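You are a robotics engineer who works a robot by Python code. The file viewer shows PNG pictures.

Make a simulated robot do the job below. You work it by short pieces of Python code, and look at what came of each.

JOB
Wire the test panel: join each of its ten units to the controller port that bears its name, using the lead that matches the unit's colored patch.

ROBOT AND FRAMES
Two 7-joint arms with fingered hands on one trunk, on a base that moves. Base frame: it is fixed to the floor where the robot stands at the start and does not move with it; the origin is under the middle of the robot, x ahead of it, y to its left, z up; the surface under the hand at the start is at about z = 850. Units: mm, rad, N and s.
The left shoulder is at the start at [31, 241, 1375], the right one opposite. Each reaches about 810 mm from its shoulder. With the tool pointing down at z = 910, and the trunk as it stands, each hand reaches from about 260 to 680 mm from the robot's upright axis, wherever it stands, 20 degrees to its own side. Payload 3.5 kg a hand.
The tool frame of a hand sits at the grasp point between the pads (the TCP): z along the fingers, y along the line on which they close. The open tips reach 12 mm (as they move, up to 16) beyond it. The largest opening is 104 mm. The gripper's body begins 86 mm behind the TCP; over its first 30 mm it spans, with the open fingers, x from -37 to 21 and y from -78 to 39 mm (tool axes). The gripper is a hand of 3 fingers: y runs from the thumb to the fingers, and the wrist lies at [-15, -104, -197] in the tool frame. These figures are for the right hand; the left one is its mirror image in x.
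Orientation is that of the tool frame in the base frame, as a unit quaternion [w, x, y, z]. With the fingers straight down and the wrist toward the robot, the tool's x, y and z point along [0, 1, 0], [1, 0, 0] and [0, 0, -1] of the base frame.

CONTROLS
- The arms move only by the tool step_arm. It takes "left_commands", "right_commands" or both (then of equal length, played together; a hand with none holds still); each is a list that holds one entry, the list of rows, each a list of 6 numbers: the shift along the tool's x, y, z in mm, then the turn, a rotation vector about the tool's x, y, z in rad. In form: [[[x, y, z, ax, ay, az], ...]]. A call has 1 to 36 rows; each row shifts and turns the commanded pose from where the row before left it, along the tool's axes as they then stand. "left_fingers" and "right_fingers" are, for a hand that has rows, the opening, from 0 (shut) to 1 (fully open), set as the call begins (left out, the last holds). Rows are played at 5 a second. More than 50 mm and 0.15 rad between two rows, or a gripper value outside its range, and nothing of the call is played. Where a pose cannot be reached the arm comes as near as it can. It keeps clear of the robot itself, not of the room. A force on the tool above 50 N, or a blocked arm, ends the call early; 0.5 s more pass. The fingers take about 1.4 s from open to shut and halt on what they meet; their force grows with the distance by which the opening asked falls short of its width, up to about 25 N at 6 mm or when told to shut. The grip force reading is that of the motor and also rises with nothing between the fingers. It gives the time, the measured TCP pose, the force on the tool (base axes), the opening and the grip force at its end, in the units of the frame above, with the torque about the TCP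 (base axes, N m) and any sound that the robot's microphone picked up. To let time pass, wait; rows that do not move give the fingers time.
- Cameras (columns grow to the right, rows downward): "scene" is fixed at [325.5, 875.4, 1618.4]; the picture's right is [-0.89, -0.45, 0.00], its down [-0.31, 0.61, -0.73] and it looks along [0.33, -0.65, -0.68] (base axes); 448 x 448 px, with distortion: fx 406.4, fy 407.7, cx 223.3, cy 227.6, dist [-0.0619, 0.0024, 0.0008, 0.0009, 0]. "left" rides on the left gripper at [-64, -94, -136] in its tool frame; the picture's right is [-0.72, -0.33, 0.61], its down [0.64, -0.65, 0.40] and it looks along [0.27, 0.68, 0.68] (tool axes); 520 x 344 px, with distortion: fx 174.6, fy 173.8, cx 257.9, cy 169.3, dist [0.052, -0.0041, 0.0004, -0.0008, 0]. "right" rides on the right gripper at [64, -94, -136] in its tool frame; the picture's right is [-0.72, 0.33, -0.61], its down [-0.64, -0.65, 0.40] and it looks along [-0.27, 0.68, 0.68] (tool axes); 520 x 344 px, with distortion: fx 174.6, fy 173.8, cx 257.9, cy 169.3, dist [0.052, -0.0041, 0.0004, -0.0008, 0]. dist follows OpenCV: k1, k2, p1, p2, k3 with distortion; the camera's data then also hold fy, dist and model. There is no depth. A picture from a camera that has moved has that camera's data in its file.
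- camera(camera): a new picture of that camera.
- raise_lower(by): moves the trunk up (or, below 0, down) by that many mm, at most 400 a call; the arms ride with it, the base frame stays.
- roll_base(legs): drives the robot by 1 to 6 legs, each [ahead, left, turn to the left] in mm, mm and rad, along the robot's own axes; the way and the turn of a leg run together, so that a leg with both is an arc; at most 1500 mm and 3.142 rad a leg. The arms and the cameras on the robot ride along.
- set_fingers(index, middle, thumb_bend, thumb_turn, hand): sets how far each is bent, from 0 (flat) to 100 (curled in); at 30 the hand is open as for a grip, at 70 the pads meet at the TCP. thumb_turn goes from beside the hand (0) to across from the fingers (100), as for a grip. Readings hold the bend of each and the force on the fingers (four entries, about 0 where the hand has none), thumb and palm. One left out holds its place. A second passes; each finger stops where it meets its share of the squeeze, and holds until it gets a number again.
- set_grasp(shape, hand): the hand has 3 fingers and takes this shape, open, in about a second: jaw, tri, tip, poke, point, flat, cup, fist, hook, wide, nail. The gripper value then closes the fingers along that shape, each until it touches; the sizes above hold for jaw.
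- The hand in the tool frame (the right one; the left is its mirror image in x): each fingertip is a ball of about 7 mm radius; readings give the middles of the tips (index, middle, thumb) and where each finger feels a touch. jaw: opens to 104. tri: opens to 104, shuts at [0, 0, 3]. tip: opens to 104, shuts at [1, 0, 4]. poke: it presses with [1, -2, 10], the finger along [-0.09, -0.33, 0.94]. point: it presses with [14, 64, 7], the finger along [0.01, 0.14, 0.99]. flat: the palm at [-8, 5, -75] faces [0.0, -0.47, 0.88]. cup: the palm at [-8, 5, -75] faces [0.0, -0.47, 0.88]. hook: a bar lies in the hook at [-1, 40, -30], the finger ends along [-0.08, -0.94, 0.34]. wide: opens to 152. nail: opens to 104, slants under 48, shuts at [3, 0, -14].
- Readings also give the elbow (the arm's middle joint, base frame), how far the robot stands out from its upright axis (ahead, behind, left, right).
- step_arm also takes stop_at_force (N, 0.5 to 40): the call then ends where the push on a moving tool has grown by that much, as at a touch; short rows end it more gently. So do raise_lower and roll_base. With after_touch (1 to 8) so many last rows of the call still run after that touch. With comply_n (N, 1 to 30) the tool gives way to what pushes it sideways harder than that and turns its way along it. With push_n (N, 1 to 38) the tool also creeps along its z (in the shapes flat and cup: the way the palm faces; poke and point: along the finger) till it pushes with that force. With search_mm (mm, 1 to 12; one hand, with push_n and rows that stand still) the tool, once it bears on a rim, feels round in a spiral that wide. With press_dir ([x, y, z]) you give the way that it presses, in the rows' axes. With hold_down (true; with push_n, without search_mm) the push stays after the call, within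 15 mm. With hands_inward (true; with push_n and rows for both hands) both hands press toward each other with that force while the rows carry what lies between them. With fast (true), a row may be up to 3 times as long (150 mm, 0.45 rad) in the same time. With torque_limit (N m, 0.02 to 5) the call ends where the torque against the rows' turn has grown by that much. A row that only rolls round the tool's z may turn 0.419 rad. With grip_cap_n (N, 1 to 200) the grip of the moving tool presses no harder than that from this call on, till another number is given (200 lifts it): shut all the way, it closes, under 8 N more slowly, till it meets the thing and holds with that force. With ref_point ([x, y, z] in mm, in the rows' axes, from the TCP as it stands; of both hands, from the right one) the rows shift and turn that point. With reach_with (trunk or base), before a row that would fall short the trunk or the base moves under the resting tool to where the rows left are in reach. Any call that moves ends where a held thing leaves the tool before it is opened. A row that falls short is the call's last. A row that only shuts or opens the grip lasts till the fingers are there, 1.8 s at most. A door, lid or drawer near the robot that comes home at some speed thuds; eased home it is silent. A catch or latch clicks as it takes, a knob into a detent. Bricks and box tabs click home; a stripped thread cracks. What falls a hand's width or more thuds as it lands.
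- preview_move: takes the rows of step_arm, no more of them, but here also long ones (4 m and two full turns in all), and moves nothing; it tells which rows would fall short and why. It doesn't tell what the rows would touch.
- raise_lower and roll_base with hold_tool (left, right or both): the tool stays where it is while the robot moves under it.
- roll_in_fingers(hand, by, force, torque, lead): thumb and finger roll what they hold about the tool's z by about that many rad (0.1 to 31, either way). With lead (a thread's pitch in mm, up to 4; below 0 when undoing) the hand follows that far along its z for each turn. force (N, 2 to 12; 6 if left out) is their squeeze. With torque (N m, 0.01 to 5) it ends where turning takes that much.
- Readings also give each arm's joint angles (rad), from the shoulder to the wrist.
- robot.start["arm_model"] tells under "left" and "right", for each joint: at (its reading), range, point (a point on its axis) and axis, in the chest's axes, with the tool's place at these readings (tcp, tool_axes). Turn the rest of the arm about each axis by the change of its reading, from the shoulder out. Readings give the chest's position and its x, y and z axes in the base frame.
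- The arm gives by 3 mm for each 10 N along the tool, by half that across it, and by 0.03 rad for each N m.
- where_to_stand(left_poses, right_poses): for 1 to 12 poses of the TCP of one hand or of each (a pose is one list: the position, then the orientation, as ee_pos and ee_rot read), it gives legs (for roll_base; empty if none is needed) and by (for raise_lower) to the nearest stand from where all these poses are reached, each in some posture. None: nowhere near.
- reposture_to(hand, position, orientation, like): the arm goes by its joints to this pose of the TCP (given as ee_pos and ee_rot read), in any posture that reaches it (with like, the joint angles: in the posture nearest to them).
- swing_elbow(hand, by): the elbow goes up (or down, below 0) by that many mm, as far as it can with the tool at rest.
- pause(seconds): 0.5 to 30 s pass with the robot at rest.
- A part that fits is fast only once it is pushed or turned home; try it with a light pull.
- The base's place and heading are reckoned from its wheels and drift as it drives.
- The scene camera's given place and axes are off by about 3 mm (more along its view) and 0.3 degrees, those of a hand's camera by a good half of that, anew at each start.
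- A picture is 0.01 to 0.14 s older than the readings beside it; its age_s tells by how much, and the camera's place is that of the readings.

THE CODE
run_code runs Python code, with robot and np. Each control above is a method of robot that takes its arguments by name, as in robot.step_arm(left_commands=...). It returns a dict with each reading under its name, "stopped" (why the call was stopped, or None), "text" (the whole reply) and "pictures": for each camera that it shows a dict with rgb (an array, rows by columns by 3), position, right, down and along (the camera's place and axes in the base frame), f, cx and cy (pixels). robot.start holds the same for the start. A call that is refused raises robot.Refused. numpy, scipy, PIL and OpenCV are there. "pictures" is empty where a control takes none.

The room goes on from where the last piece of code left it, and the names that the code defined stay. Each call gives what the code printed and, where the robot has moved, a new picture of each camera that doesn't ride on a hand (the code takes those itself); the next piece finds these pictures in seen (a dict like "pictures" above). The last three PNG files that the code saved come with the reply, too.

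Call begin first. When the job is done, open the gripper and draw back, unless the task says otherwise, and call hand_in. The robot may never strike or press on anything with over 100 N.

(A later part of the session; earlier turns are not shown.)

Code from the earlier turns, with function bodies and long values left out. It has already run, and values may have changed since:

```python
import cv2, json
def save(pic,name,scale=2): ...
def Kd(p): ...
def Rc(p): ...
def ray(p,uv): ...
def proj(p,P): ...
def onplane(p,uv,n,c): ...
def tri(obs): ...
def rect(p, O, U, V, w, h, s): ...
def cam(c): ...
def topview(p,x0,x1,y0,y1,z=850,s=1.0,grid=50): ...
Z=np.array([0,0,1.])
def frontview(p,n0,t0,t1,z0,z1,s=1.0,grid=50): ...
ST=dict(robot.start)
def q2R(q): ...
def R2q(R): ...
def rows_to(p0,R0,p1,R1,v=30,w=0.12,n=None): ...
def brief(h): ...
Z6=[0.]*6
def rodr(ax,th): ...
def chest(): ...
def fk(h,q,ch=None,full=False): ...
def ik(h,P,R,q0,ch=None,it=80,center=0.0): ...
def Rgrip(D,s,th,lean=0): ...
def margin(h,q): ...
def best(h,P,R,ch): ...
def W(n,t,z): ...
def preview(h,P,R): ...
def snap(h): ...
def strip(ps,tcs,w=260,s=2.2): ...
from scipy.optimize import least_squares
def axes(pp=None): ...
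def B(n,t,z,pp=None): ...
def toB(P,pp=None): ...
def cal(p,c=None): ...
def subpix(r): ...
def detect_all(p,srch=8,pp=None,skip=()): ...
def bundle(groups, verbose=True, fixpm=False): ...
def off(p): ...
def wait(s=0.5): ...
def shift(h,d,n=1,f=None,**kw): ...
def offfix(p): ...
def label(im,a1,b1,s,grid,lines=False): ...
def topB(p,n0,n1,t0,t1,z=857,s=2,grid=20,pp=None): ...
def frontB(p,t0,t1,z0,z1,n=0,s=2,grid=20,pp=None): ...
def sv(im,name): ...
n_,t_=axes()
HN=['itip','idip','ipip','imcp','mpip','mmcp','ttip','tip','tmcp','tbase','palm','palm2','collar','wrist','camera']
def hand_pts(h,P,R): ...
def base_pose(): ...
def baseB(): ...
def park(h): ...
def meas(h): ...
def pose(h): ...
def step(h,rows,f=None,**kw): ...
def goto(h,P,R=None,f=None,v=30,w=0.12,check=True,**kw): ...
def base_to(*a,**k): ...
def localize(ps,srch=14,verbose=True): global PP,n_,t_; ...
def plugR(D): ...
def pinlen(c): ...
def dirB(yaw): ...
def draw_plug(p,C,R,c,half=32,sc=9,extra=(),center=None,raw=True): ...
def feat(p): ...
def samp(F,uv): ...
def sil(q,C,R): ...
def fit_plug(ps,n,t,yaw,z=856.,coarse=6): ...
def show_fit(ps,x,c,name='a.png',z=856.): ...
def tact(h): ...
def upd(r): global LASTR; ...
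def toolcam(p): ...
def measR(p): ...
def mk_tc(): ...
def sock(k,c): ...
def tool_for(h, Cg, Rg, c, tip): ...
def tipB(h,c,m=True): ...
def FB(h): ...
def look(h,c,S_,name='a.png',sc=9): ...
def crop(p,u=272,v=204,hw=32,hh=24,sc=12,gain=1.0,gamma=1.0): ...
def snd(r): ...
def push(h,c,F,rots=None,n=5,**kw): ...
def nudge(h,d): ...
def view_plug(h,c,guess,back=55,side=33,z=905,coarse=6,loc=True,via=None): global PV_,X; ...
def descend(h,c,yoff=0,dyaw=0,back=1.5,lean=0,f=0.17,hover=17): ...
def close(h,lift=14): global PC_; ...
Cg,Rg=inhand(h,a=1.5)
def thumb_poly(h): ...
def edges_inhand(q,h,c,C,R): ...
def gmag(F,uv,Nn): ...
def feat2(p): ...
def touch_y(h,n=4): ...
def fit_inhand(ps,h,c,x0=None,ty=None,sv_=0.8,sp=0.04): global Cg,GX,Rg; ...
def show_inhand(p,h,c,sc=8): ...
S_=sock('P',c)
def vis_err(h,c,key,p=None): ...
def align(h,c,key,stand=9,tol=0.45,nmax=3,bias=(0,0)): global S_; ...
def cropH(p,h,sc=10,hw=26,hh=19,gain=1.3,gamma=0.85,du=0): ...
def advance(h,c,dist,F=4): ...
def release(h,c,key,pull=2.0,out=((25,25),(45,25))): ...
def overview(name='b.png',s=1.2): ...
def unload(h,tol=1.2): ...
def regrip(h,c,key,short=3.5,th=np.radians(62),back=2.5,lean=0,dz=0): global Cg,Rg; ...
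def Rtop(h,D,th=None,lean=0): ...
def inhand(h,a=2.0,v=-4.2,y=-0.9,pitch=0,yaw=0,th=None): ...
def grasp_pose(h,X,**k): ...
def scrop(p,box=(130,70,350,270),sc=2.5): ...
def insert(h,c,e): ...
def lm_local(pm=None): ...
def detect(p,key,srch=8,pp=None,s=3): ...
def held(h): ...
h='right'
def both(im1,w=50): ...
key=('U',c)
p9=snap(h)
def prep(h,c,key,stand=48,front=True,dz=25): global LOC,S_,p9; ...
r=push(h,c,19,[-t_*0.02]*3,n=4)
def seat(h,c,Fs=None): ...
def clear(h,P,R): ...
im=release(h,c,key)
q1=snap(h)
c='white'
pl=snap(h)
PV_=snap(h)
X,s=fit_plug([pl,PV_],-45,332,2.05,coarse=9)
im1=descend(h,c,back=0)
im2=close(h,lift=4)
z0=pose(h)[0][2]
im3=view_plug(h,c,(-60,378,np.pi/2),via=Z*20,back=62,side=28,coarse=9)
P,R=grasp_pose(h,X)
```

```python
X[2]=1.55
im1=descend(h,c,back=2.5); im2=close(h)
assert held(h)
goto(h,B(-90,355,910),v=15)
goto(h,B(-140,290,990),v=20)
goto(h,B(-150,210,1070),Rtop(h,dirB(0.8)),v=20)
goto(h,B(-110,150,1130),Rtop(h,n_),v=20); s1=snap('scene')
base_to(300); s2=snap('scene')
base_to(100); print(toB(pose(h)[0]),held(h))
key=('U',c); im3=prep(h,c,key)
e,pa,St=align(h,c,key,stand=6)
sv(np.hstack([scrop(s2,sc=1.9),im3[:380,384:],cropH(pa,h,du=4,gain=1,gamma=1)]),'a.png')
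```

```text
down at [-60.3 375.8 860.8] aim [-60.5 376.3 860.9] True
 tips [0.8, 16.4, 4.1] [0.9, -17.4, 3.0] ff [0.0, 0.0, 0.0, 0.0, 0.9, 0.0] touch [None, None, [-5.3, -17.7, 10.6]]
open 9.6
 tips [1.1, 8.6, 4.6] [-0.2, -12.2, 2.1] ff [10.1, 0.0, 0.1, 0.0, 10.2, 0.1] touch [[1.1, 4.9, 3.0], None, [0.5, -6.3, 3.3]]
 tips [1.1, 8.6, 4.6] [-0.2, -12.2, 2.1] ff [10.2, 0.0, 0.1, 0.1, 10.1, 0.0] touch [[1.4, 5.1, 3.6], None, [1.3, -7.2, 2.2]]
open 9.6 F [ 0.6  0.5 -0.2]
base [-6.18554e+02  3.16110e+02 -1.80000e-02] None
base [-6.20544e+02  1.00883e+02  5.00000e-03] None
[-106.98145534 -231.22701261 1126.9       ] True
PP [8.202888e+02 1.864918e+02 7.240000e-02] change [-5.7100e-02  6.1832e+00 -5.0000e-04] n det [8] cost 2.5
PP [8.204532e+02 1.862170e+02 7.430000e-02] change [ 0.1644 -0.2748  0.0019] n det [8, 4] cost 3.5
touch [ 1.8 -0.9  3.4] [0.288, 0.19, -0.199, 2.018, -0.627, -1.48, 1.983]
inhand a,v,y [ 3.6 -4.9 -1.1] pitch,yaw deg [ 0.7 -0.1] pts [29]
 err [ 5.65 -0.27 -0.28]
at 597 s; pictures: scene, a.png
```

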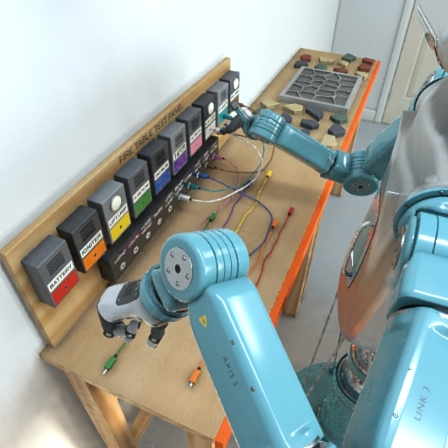

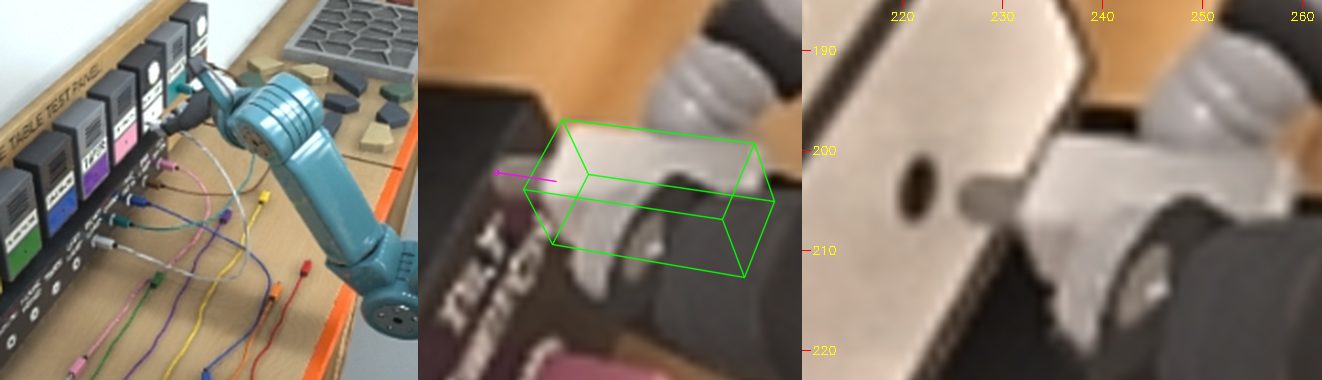

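```python
def insert(h,c,e):
    t0=tipB(h,c,False)[0]
    pb=advance(h,c,e[0]+8,F=3); ims=[cropH(pb,h)]
    dep=lambda: 0.5*((tipB(h,c)[0]-t0-e[0])+(tipB(h,c)-toB(S_))[0])
    d=dep(); print('depth',round(d,1))
    if 0.9<d<3.2:
        push(h,c,5,n=7); ims.append(cropH(snap(h),h)); d=dep()
    ok=False
    if d>=3.2:
        ok=seat(h,c); tact(h); ims.append(cropH(snap(h),h))
        if ok: push(h,c,15,n=4)
    print('snapped',ok); return ok,np.hstack(ims)
ok,im=insert(h,c,e)
if ok:
    im=release(h,c,key); goto(h,B(-200,-150,1100),Rgrip(t_,1,0)); q1=snap(h); save(q1,'b.png',1.5)
sv(im,'a.png')
```

```text
advance: tip [0.1 2.3 0. ] F [-1.3 -0.1  0.1] ff 11.5 True []
depth 0.4
snapped False
at 600 s; pictures: scene, a.png
```

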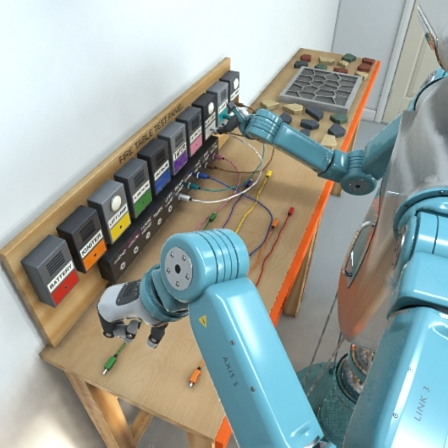

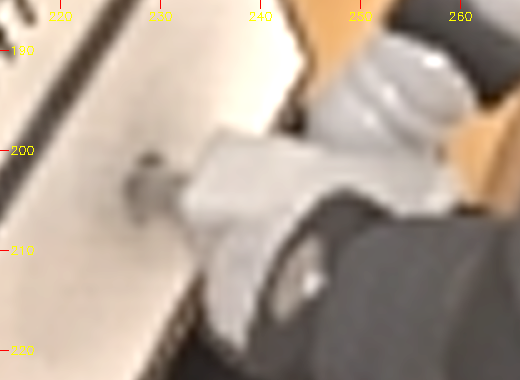

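```python
nudge(h,-n_*2-t_*1.8); print(np.round(tipB(h,c)-toB(S_),1)); p=snap(h)
pb=advance(h,c,8,F=3); sv(np.hstack([cropH(x,h,gain=1,gamma=1) for x in(p,pb)]),'a.png')
```

```text
[ 1.3 -0.7  0.5]
advance: tip [4.8 0.4 0.9] F [-0.1 -0.1 -0.8] ff 10.5 True []
at 604 s; pictures: scene, a.png
```

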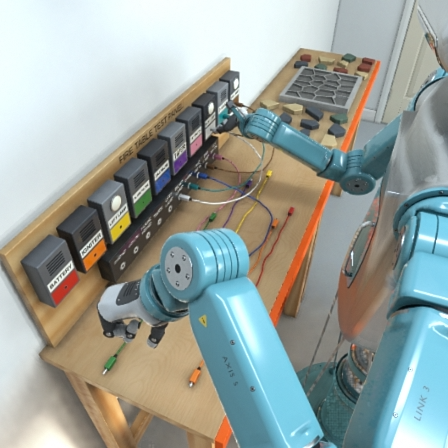

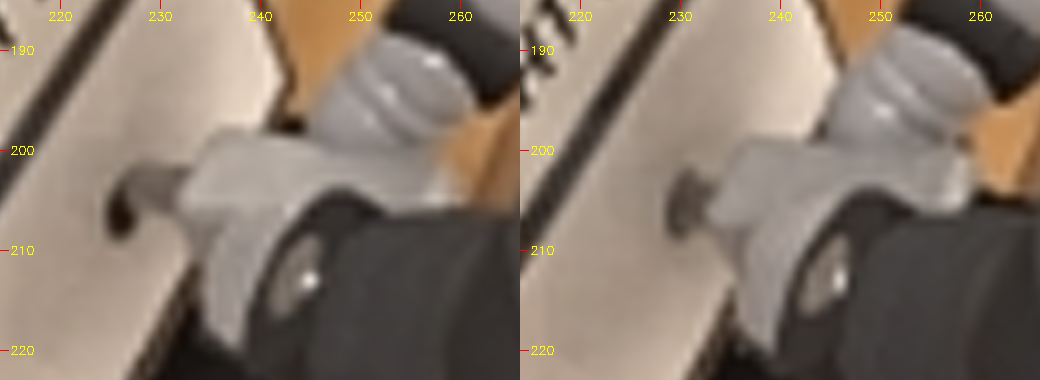

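```python
ok=seat(h,c); print(ok); tact(h); im=cropH(snap(h),h,gain=1,gamma=1)
if ok:
    push(h,c,15,n=4)
    im=np.hstack([im[:360],release(h,c,key)]); goto(h,B(-200,-150,1100),Rgrip(t_,1,0)); q1=snap(h); save(q1,'b.png',1.5)
sv(im,'a.png')
```

```text
push 9 [7.4 0.3 1.1] [-4.8 -1.7 -0.1] 24.2 [] None
push 14 [ 9.  -0.3  0.9] [-12.   -1.9   1.1] 25.4 [] None
push 17 [ 9.6 -1.8  2.2] [-15.6  -2.1   1.4] 25.6 [] None
push 19 [15.2 -1.4  1.4] [-14.7  -2.    0.1] 26.6 ['heard: snap'] None
True
 tips [1.2, 9.8, 3.2] [-0.8, -10.2, 1.5] ff [26.6, 0.1, 0.0, 0.0, 25.0, 0.0] touch [[0.9, 5.3, 4.6], None, [0.0, -4.5, 2.1]]
push 15 [16.2 -0.9  1.6] [-15.1  -1.3   0.7] 26.1 [] None
pull [ 3.2  0.7 -1.3] tip [13.1 -0.6  1.4]
at 627 s; pictures: scene, b.png, a.png
```

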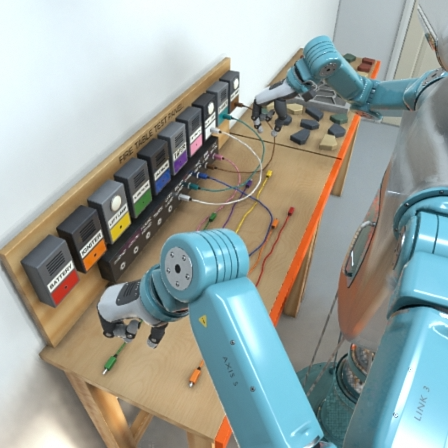

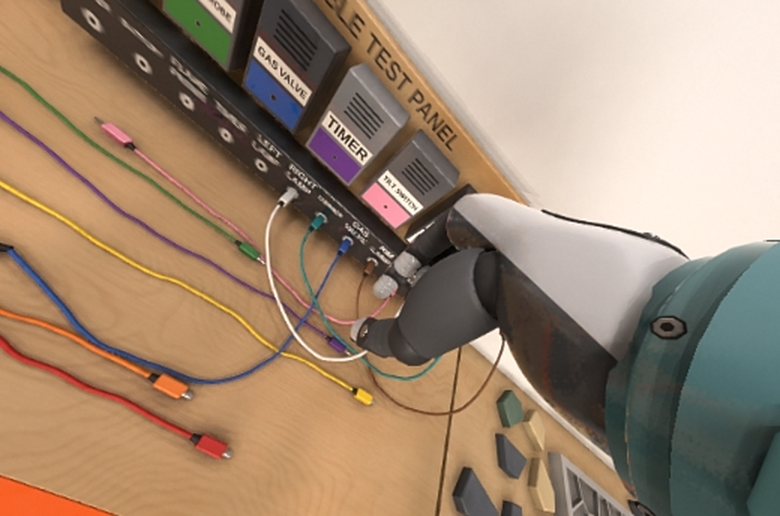

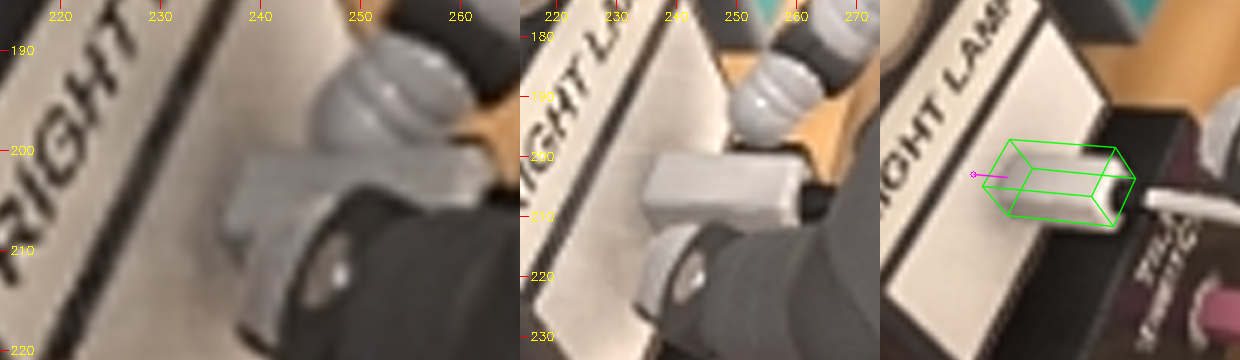

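```python
base_to(260); c='blue'
goto(h,B(-200,60,1020),Rtop(h,t_,np.radians(35)),f=0.17); pl=snap(h); localize([pl],srch=20)
im1=view_plug(h,c,(-235,108,2.05),via=Z*50,back=55,side=28,coarse=9,loc=False,z=915)
sv(both(im1),'a.png'); print(ST['right_joint angles'],toB(ST['right_elbow']))
```

```text
base [-6.20268e+02  2.59944e+02  1.50000e-02] None
PP [8.202906e+02 1.846024e+02 7.730000e-02] change [-0.1626 -1.6147  0.003 ] n det [10] cost 1.0
blue plug [-236.429  112.401    2.02 ] score 0.45
Traceback (most recent call last):
  File "code87", line 5, in <module>
    sv(both(im1),'a.png'); print(ST['right_joint angles'],toB(ST['right_elbow']))
       ~~~~^^^^^
  File "code72", line 6, in both
    return np.hstack([im1,topB(PV_,X[0]-w,X[0]+w,X[1]-w,X[1]+w,z=856,s=200/w,grid=10)])
           ~~~~~~~~~^^^^^^^^^^^^^^^^^^^^^^^^^^^^^^^^^^^^^^^^^^^^^^^^^^^^^^^^^^^^^^^^^^^
ValueError: all the input array dimensions except for the concatenation axis must match exactly, but along dimension 0, the array at index 0 has size 400 and the array at index 1 has size 399
at 633 s; pictures: scene
```

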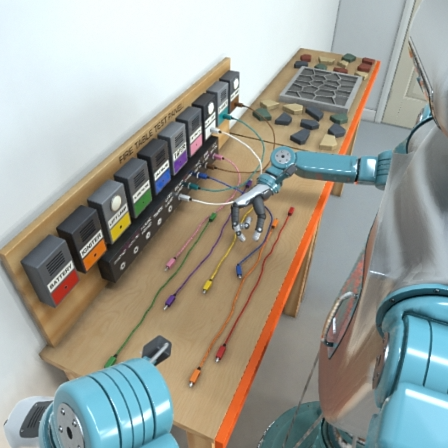

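```python
def hs(ims):
    H_=max(i.shape[0] for i in ims); return np.hstack([np.pad(i,((0,H_-i.shape[0]),(0,0),(0,0))) for i in ims])
def both(im1,w=50):
    im=topB(PV_,X[0]-w,X[0]+w,X[1]-w,X[1]+w,z=856,s=200/w,grid=10); s=200/w
    d=np.array([-np.sin(X[2]),-np.cos(X[2])])
    for a in(-45,-30,30,45): cv2.circle(im,tuple(np.round(200+d*a*s).astype(int).tolist()),2,(0,255,0),-1)
    return hs([im1,im])
sv(both(im1),'a.png'); print(ST['right_joint angles'],toB(ST['right_elbow']))
```

```text
[0.14, 0.738, -0.197, 1.599, 1.806, -1.157, -0.234] [-526.87788766 -178.84171942 1050.3       ]
at 633 s; pictures: a.png
```

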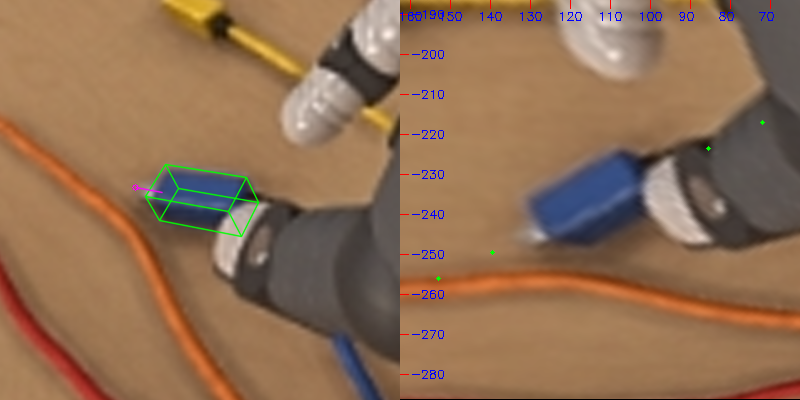

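```python
X[2]=2.05
im1=descend(h,c,back=2.5,yoff=0.8,f=0.15)
ims=[im1]
if meas(h)[0][2]<862.6: ims.append(close(h))
sv(hs(ims),'a.png')
```

```text
down at [-233.1  107.2  861.3] aim [-232.8  108.   860.9] True
 tips [0.3, 14.2, 4.3] [-0.1, -16.3, 2.3] ff [0.0, 0.1, 0.0, 0.1, 0.6, 0.1] touch [None, None, [-5.2, -17.7, 11.1]]
open 5.7
 tips [2.3, 8.9, 5.3] [0.8, -12.2, 2.9] ff [11.6, 0.0, 0.0, 0.0, 12.0, 0.0] touch [[1.9, 4.5, 4.3], None, [1.0, -8.0, 2.9]]
 tips [1.0, 8.8, 4.5] [-0.3, -12.0, 2.9] ff [11.8, 0.0, 0.1, 0.1, 11.7, 0.1] touch [[1.1, 4.8, 4.2], None, [0.5, -7.1, 2.0]]
open 5.7 F [ 0.8  0.  -0.2]
at 641 s; pictures: scene, a.png
```

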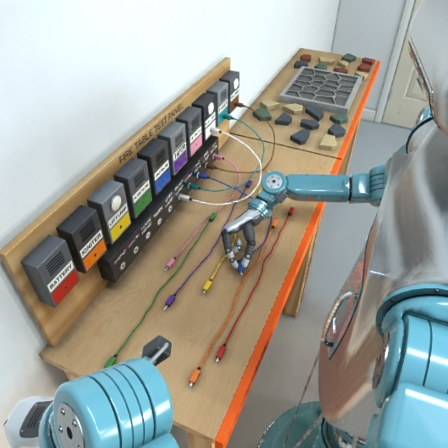

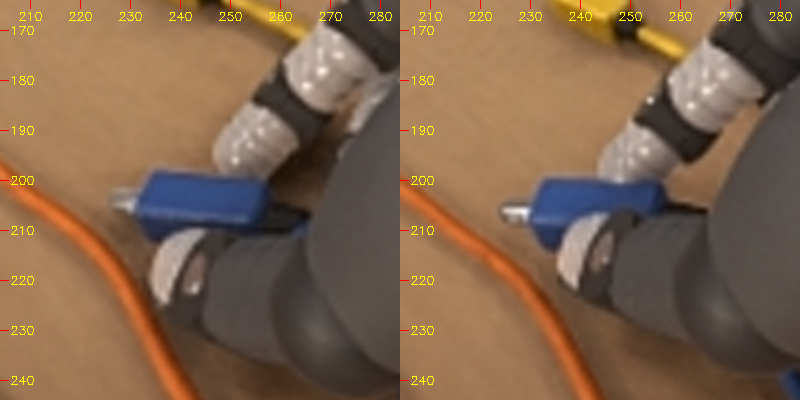

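```python
assert held(h)
goto(h,B(-240,100,950),v=20)
goto(h,B(-190,30,1020),Rtop(h,dirB(1.2)),v=20)
base_to(375)
key=('U',c); im3=prep(h,c,key)
e,pa,St=align(h,c,key,stand=5,bias=(-0.5,0))
sv(hs([im3[:380,384:],cropH(pa,h,du=4,gain=1.2,gamma=1)]),'a.png')
```

```text
base [-6.19884e+02  3.64565e+02  9.00000e-03] None
PP [8.192903e+02 1.863746e+02 7.610000e-02] change [-1.0003e+00  1.7722e+00 -1.2000e-03] n det [15] cost 3.4
PP [8.193069e+02 1.867859e+02 7.600000e-02] change [ 1.660e-02  4.113e-01 -2.000e-04] n det [15, 11] cost 4.8
touch [ 2.  -0.9  3.5] [0.29, 0.204, -0.229, 2.018, -0.632, -1.497, 2.016]
inhand a,v,y [ 5.7 -5.4 -1.1] pitch,yaw deg [1.  1.2] pts [35]
 err [ 4.47 -0.8   0.2 ]
 err [ 4.56 -0.32  0.07]
 err [ 4.12  0.12 -0.37]
 err [4.12 0.68 0.1 ]
at 658 s; pictures: scene, a.png
```

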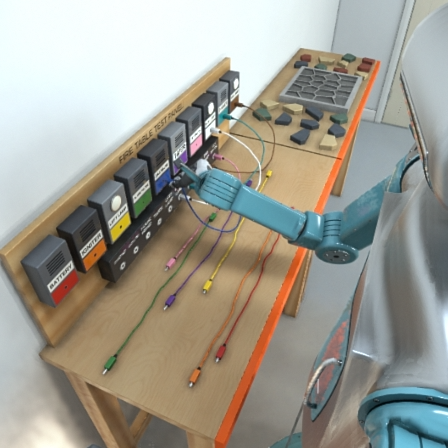

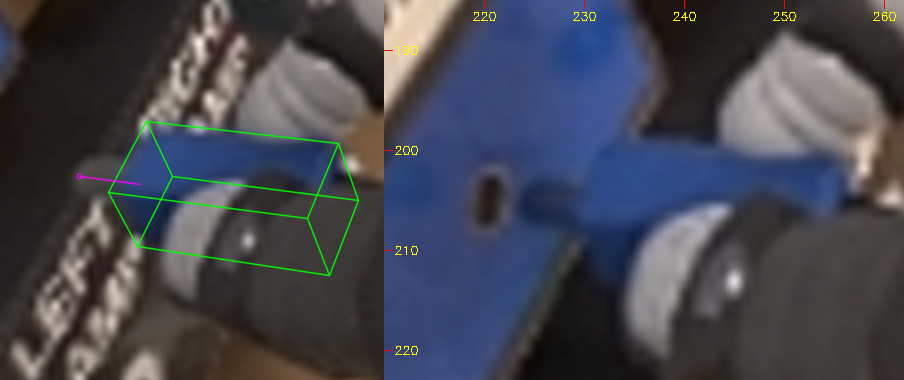

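```python
ok,im=insert(h,c,e)
if ok:
    im=release(h,c,key); goto(h,B(-200,60,1100),Rgrip(t_,1,0)); q1=snap(h); save(q1,'b.png',1.5)
sv(im,'a.png')
```

```text
advance: tip [ 3.6 -2.   0.1] F [-0.8 -1.8 -0. ] ff 14.2 True []
depth 4.0
push 9 [ 6.7 -0.4  0.1] [-4.8  1.   0.9] 25.4 [] None
push 14 [ 8.2 -1.7  2.6] [-11.8   0.2   2. ] 26.8 [] None
push 17 [ 9.3 -2.7  2.8] [-15.3   0.2   2.7] 27.3 [] None
push 19 [14.  -3.5  1.8] [-13.2  -1.3   2.4] 26.9 ['heard: snap'] None
 tips [0.3, 8.0, 4.5] [-2.7, -10.8, 2.3] ff [26.9, 0.0, 0.0, 0.0, 26.5, 0.1] touch [[0.2, 5.2, 4.0], None, [-2.6, -6.5, 2.2]]
push 15 [13.8 -3.3  1.6] [-14.8  -0.4   0.5] 27.1 [] None
snapped True
pull [ 2.3  1.1 -1.1] tip [12.1 -3.3 -1.9]
at 686 s; pictures: scene, b.png, a.png
```

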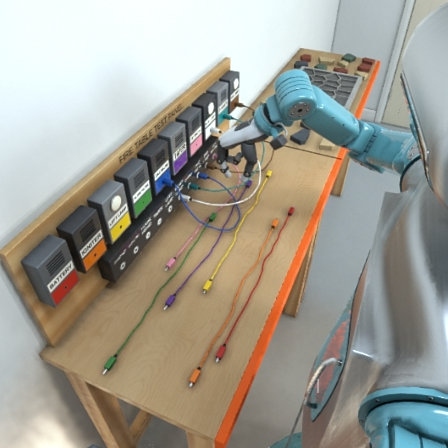

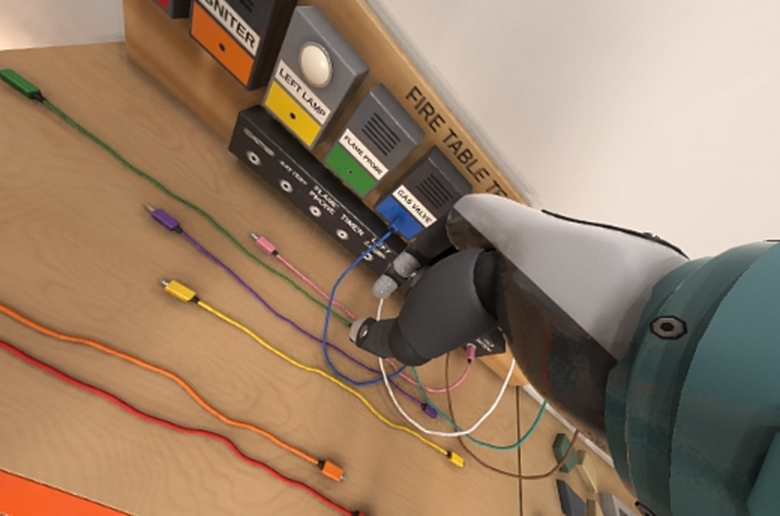

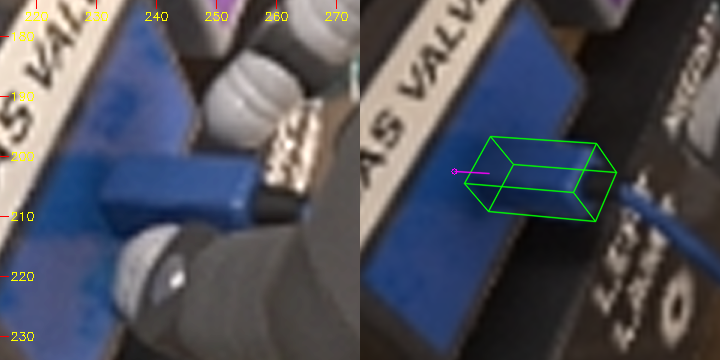

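```python
c='pink'
goto(h,B(-130,130,990),Rtop(h,t_,np.radians(25)),f=0.17); pl=snap(h)
goto(h,B(-115,140,915),Rtop(h,t_,np.radians(25))); PV_=snap(h); localize([q1,pl,PV_])
X,s=fit_plug([pl,PV_],-68,152,np.pi/2,coarse=9); print(X,s)
im1=draw_plug(PV_,B(X[0],X[1],856),plugR(dirB(X[2])),c,half=40,sc=5,raw=False)
sv(both(im1),'a.png')
```

```text
PP [8.190776e+02 1.856903e+02 7.500000e-02] change [-2.2930e-01 -1.0955e+00 -9.0000e-04] n det [6, 13, 10] cost 5.6
[-69.92771542 159.49731791   1.50255186] 0.2605336904525757
at 689 s; pictures: scene, a.png
```

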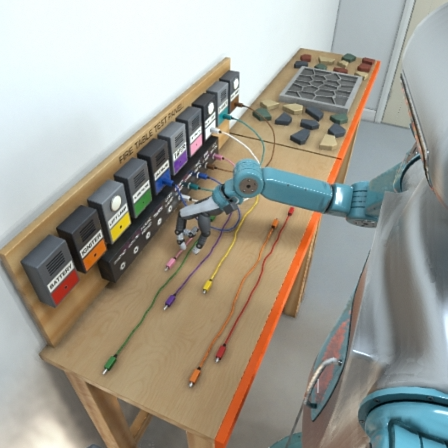

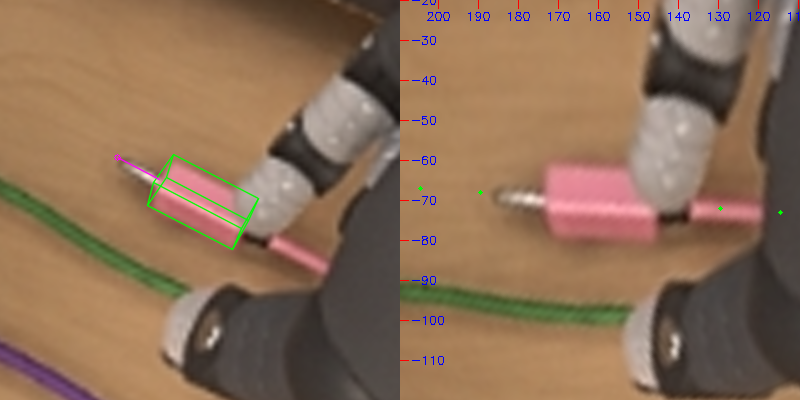

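```python
X[0]-=0.5; X[2]=1.525; TH=np.radians(50)
P,R=grasp_pose(h,X); goto(h,B(-90,230,910),R); goto(h,P+Z*22,R,v=12,stop_at_force=4)
im1=descend(h,c,back=2.5); ims=[im1]
if meas(h)[0][2]<862.8: ims.append(close(h))
sv(hs(ims+[scrop(snap('scene'),sc=2)]),'a.png')
```

```text
down at [-71.7 155.2 860.3] aim [-70.3 154.2 861.2] True
 tips [0.6, 14.2, 3.7] [1.0, -17.1, 3.4] ff [0.0, 0.0, 0.0, 0.0, 1.6, 0.0] touch [None, None, [-4.6, -19.4, 12.4]]
open 8.8
 tips [1.1, 11.5, 3.4] [1.2, -11.3, 3.4] ff [10.0, 0.0, 0.0, 0.0, 10.5, 0.0] touch [[1.2, 5.9, 4.1], None, [1.3, -6.3, 3.1]]
 tips [1.1, 11.5, 3.4] [1.2, -11.3, 3.4] ff [10.0, 0.0, 0.0, 0.0, 9.9, 0.0] touch [[1.2, 6.0, 3.9], None, [0.7, -5.8, 3.0]]
open 8.8 F [ 1.4 -0.1 -0.7]
at 701 s; pictures: scene, a.png
```

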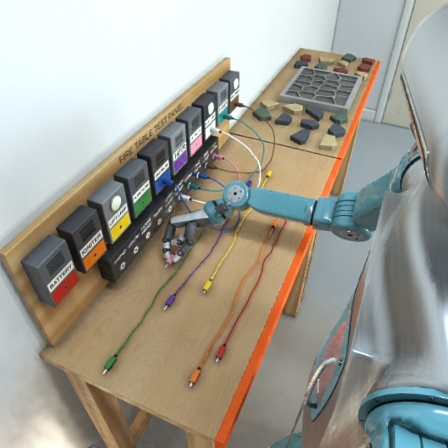

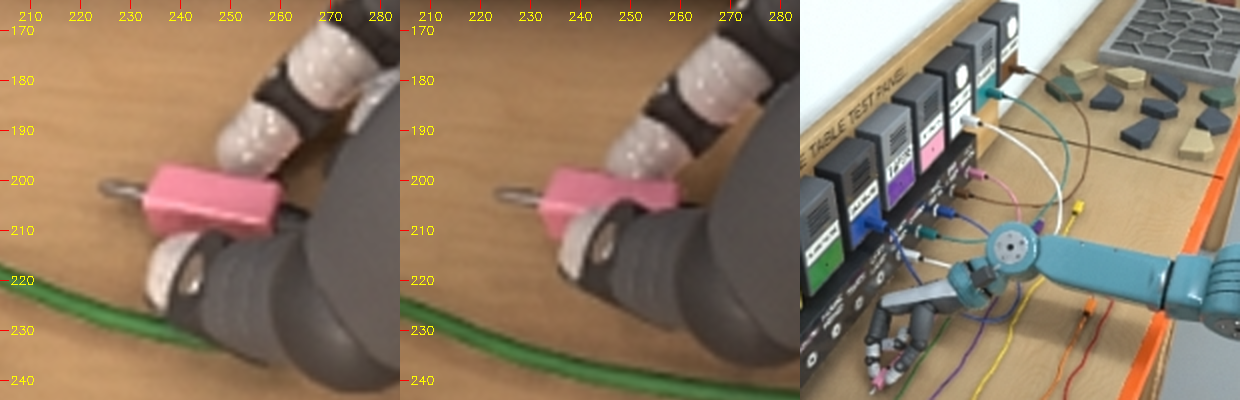

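```python
assert held(h)
def via(h,pts,F=3,v=14):
    for P,R in pts:
        r=goto(h,P,R,v=v,w=0.08,stop_at_force=F)
        if r['stopped']: print('at',np.round(toB(pose(h)[0])),FB(h)); return False
    return True
ok=via(h,[(B(-85,175,912),None),(B(-170,160,920),None),(B(-240,120,920),None),(B(-290,60,920),None)])
s1=snap('scene'); pl=snap('left')
sv(scrop(s1,box=(130,100,350,310),sc=3.5),'a.png')
```

```text
at 715 s; pictures: scene, a.png
```

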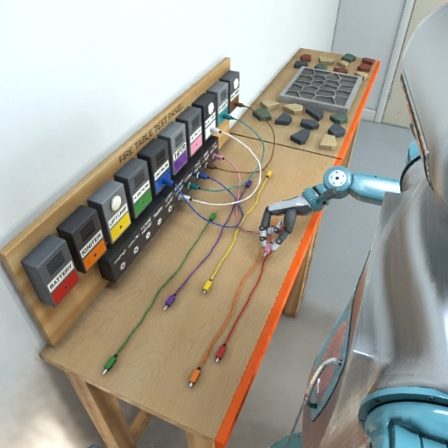

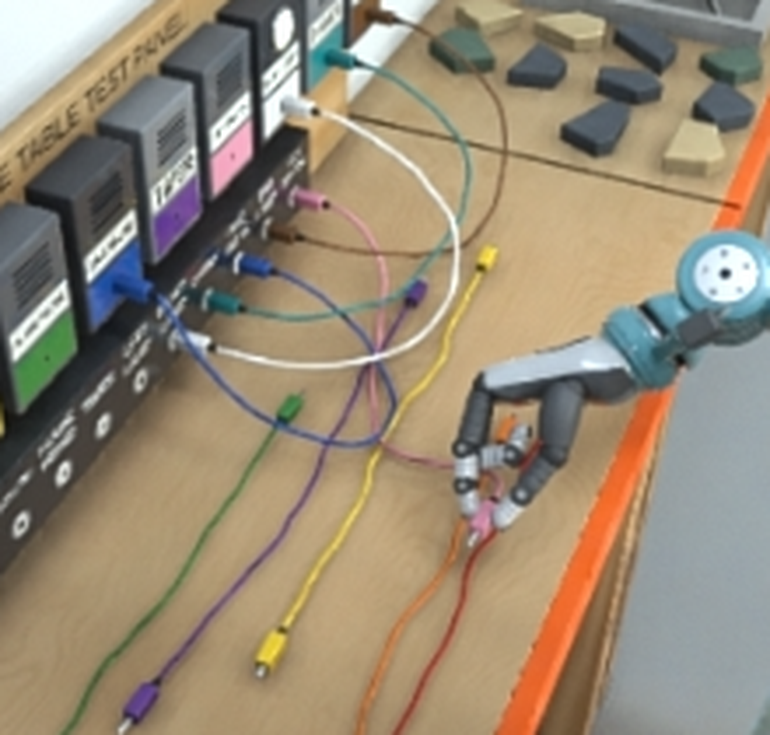

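```python
ok=via(h,[(B(-300,40,970),None)])
base_to(190,stop_at_force=4); s1=snap('scene'); print(np.round(toB(pose(h)[0])))
ok=via(h,[(B(-250,-140,1040),None),(B(-150,-140,1085),Rtop(h,dirB(0.9)))]); print(ok,FB(h))
s2=snap('scene')
sv(hs([scrop(s,box=(130,80,330,260),sc=3.3) for s in(s1,s2)]),'a.png')
```

```text
base [-6.22270e+02  1.95591e+02  1.60000e-02] None
[-302. -127.  969.]
True [ 0.4  0.3 -0.7]
at 730 s; pictures: scene, a.png
```

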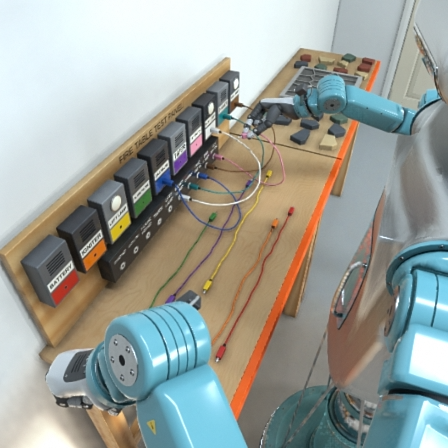

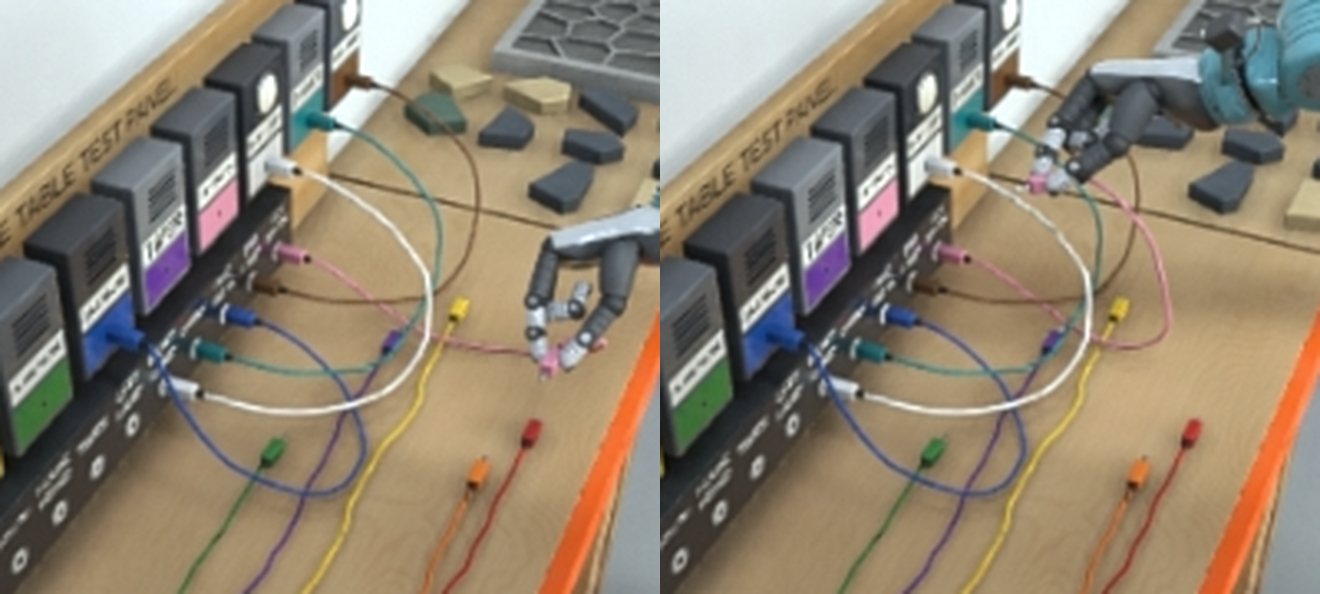

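```python
key=('U',c); im3=prep(h,c,key)
e,pa,St=align(h,c,key,stand=5,bias=(-0.3,0))
sv(hs([im3[:380,384:],cropH(pa,h,du=4,gain=1.1,gamma=1)]),'a.png')
```

```text
PP [8.194556e+02 1.877827e+02 7.660000e-02] change [3.7800e-01 2.0924e+00 1.6000e-03] n det [9] cost 1.3
PP [8.198365e+02 1.879822e+02 7.820000e-02] change [0.381  0.1994 0.0016] n det [9, 7] cost 3.6
touch [ 1.4 -0.6  3. ] [0.368, 0.367, -0.305, 2.002, -0.466, -1.637, 2.058]
inhand a,v,y [ 6.4 -4.8 -0.8] pitch,yaw deg [-3.1 -6.5] pts [39]
 err [ 3.89  0.48 -1.45]
 err [ 3.68  0.08 -0.1 ]
at 739 s; pictures: scene, a.png
```

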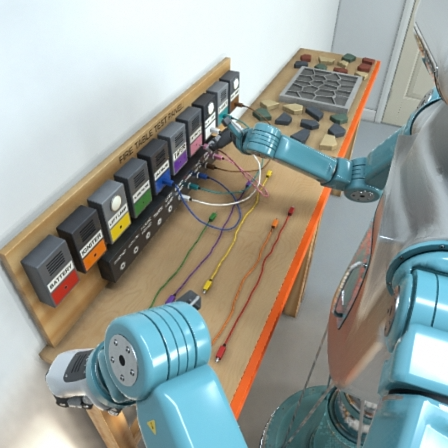

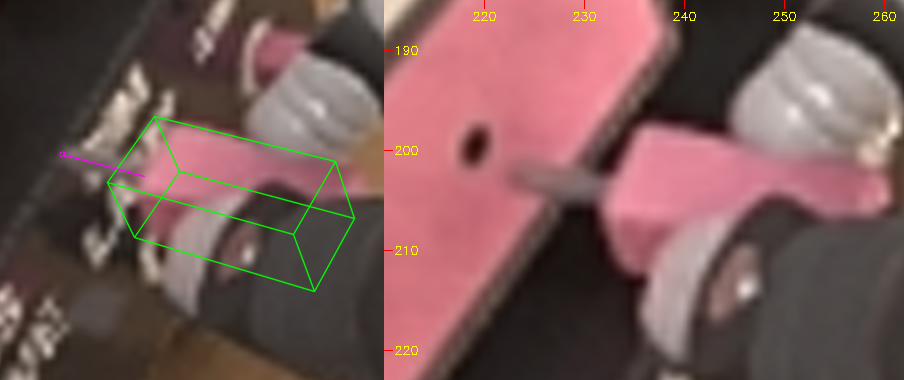

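```python
ty=touch_y(h,2)
for ps in([PC_],[LOC[0]],[pa],[LOC[0],pa]): fit_inhand(ps,h,c,ty=ty)
im3=show_inhand(pa,h,c,8)
e,pa,St=align(h,c,key,stand=6,bias=(-0.3,0))
sv(hs([im3[:380,384:],cropH(pa,h,du=4,gain=1.1,gamma=1)]),'a.png')
```

```text
inhand a,v,y [ 1.3 -3.8 -0.7] pitch,yaw deg [-1.3 -0.9] pts [43]
inhand a,v,y [ 2.2 -4.1 -1. ] pitch,yaw deg [2.5 1.1] pts [47]
inhand a,v,y [ 1.5 -4.4 -1.1] pitch,yaw deg [-0.6 -1.4] pts [46]
inhand a,v,y [ 1.9 -4.2 -1.1] pitch,yaw deg [ 1.  -0.2] pts [45, 44]
 err [ 4.42  0.62 -1.46]
 err [ 4.5   0.64 -0.38]
 err [3.69 0.03 0.32]
at 743 s; pictures: scene, a.png
```

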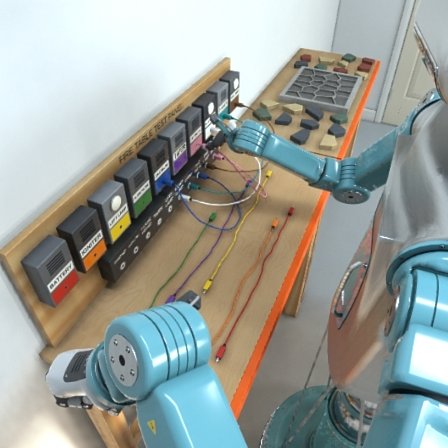

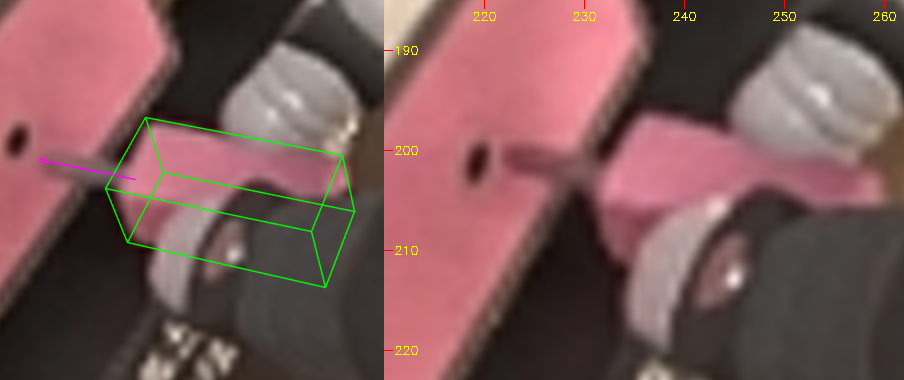

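```python
import inspect
def fit_inhand(ps,h,c,x0=None,ty=None,sv_=0.8,sp=0.025,local=False,verbose=True):
    global Cg,Rg,GX
    qs=[cal(toolcam(p)) for p in ps]; Fs=[feat2(p) for p in ps]
    pri=np.array([2.0,-4.2,-0.9 if ty is None else ty[1],0,0]) if x0 is None else np.array(x0); sg=np.array([5,sv_,0.4,sp,0.07]); x=pri.copy()
    if local: sg=np.array([0.7,0.4,0.5,0.012,0.06])
    def sc(x):
        C,R=inhand(h,*x); s=0
        for q,F in zip(qs,Fs):
            L,Nn=edges_inhand(q,h,c,C,R); s+=np.sqrt(np.minimum(gmag(F,proj(q,C+L@R.T),Nn),0.25)).mean()
        return s
    if local: x=max([pri+[0,0,y,0,w] for y in(-.8,0,.8) for w in np.arange(-.09,.091,.03)],key=sc)
    else: x=max([pri+[a,v,0,0,w] for a in np.arange(-5,5.1,1) for v in(-1.2,0,1.2) for w in(-.1,-.05,0,.05,.1)],key=sc)
    for it,sr in enumerate((1.4,1.1,1.0)):
        C,R=inhand(h,*x); dat=[]
        for q,F in zip(qs,Fs):
            L,Nn=edges_inhand(q,h,c,C,R); uv=proj(q,C+L@R.T); o=np.arange(-sr,sr+.01,.1)
            g=gmag(F,uv[:,None]+o[None,:,None]*Nn[:,None],Nn[:,None]); k=g.argmax(1); ok=(k>0)&(k<len(o)-1)&(g.max(1)>0.04)
            dat.append((q,L[ok],Nn[ok],uv[ok]+o[k[ok]][:,None]*Nn[ok]))
        def res(x):
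            C,R=inhand(h,*x); return np.r_[np.concatenate([((proj(q,C+L@R.T)-u)*Nn).sum(1) for q,L,Nn,u in dat])/0.5/np.sqrt(len(ps)),(x-pri)/sg]
        x=least_squares(res,x,loss='soft_l1').x
    GX=x; Cg,Rg=inhand(h,*x)
    if verbose: print('inhand a,v,y',np.round(x[:3],1),'pitch,yaw deg',np.round(np.degrees(x[3:]),1),'pts',[len(d[1]) for d in dat])
    return x
def align(h,c,key,stand=6,tol=0.5,nmax=3,bias=(0,0),move=True):
    global S_
    S_=sock(*key); g0=GX.copy()
    if move: P,R=tool_for(h,Cg,Rg,c,S_-n_*stand); goto(h,P,R,v=12,stop_at_force=4)
    for i in range(nmax+1):
        wait(); p=snap(h); fit_inhand([p],h,c,x0=g0,local=True,verbose=False); e,p,St=vis_err(h,c,key,p); print(' err',np.round(e,2),'yaw',np.round(np.degrees(GX[4]),1))
        e=e+[0,*bias]
        if np.hypot(e[1],e[2])<tol or i==nmax: break
        shift(h,(t_*e[1]+Z*e[2])*0.85)
    return e,p,St
def prep(h,c,key,stand=48,front=True,dz=25):
    global S_,p9,LOC
    L=toB(sock(*key)); sg=1 if h=='right' else -1; LOC=[]
    if front:
        goto(h,B(-stand-42,L[1],L[2]+dz+20),Rtop(h,dirB(sg*0.85))); wait(); LOC.append(snap(h)); localize(LOC,srch=16)
    goto(h,B(-stand-27,L[1],L[2]+7),Rtop(h,n_)); ty=touch_y(h); p9=snap(h); LOC.append(p9); localize(LOC); print('touch',np.round(ty,1))
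    fit_inhand([PC_]+LOC,h,c,ty=ty); S_=sock(*key)
    return show_inhand(p9,h,c,8)
def show_align(pa,St,h,c):
    tip=Cg+Rg[:,0]*(14+pinlen(c)); return draw_plug(toolcam(pa),Cg,Rg,c,half=20,sc=9,center=Cg+Rg[:,0]*14,extra=[(St,(255,0,0))])
e,pa,St=align(h,c,key,move=False,bias=(-0.3,0))
sv(show_align(pa,St,h,c),'a.png')
```

```text
err [ 3.2   1.67 -0.2 ] yaw -3.2
 err [ 3.84 -1.14  0.86] yaw -2.2
 err [ 3.79 -0.47  0.34] yaw -2.2
 err [ 4.42  0.7  -0.03] yaw -2.0
at 747 s; pictures: scene, a.png
```

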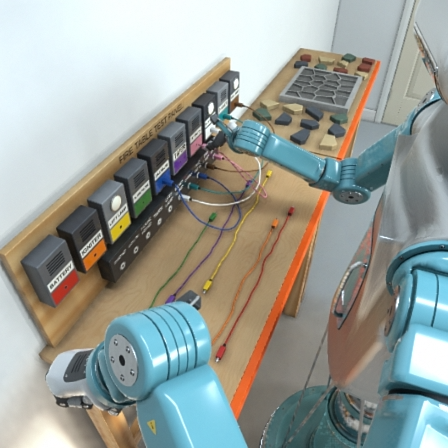

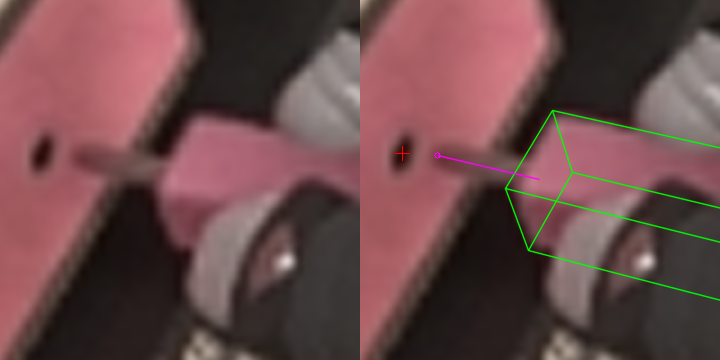

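```python
ok,im=insert(h,c,e)
if ok:
    im=release(h,c,key); goto(h,B(-200,-100,1110),Rgrip(t_,1,0)); q1=snap(h); save(q1,'b.png',1.5)
sv(im,'a.png')
```

```text
advance: tip [ 4.6 -1.   0.6] F [-0.9 -0.2 -0.5] ff 11.0 True []
depth 4.8
push 9 [ 8.9 -1.7 -0.8] [-3.3 -0.2 -0.1] 23.1 [] None
push 14 [11.9 -1.3 -0.6] [-10.   -0.    0.3] 24.1 [] None
push 17 [16.5 -1.4 -0.6] [-12.5  -0.4   0.1] 25.1 ['heard: snap'] None
 tips [1.1, 10.2, 3.8] [0.4, -9.9, 3.5] ff [25.1, 0.1, 0.1, 0.1, 24.6, 0.0] touch [[0.8, 5.3, 2.7], None, [-0.5, -6.4, 3.1]]
push 15 [16.6 -1.4 -0.7] [-15.1  -0.8   0.3] 25.3 [] None
snapped True
pull [ 4.2  0.8 -2.4] tip [13.9 -1.4 -1.4]
at 772 s; pictures: scene, b.png, a.png
```

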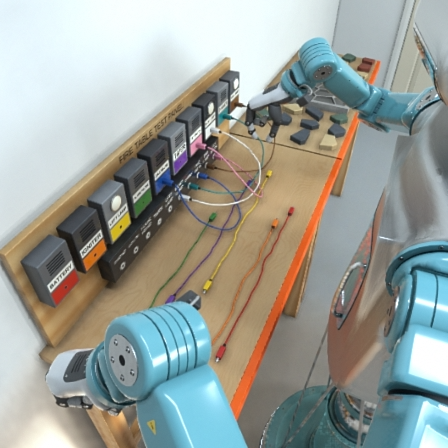

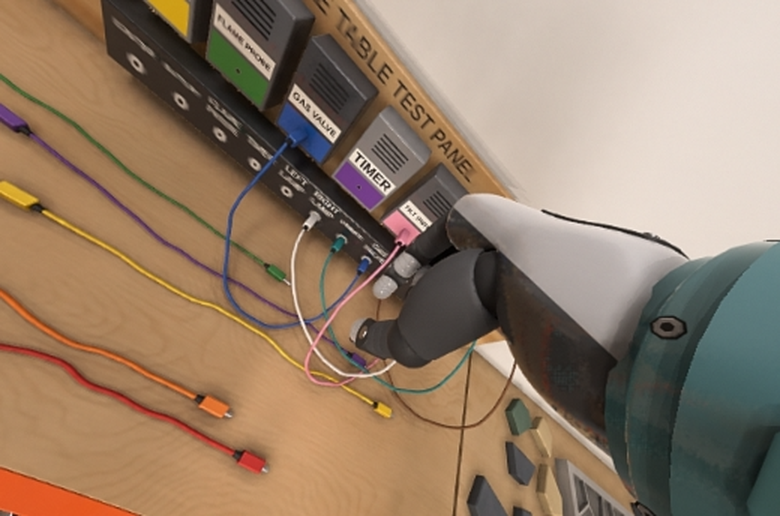

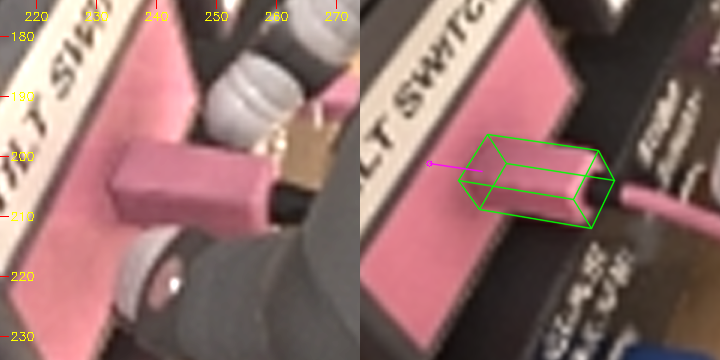

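```python
TH=np.radians(30)
base_to(430); c='yellow'
goto(h,B(-200,150,1020),Rtop(h,t_,np.radians(25)),f=0.17); pl=snap(h); localize([pl],srch=20)
im1=view_plug(h,c,(-183,186,np.pi/2),back=45,side=25,coarse=9,loc=False,z=910)
sv(both(im1),'a.png'); sv(topB(pl,-340,0,-120,500,z=854,s=1.6,grid=50),'b.png')
```

```text
base [-6.21535e+02  4.34082e+02  1.20000e-02] None
PP [8.205486e+02 1.883883e+02 8.110000e-02] change [0.7121 0.4061 0.0029] n det [10] cost 0.8
yellow plug [-183.919  186.136    1.676] score 0.512
at 777 s; pictures: scene, a.png, b.png
```

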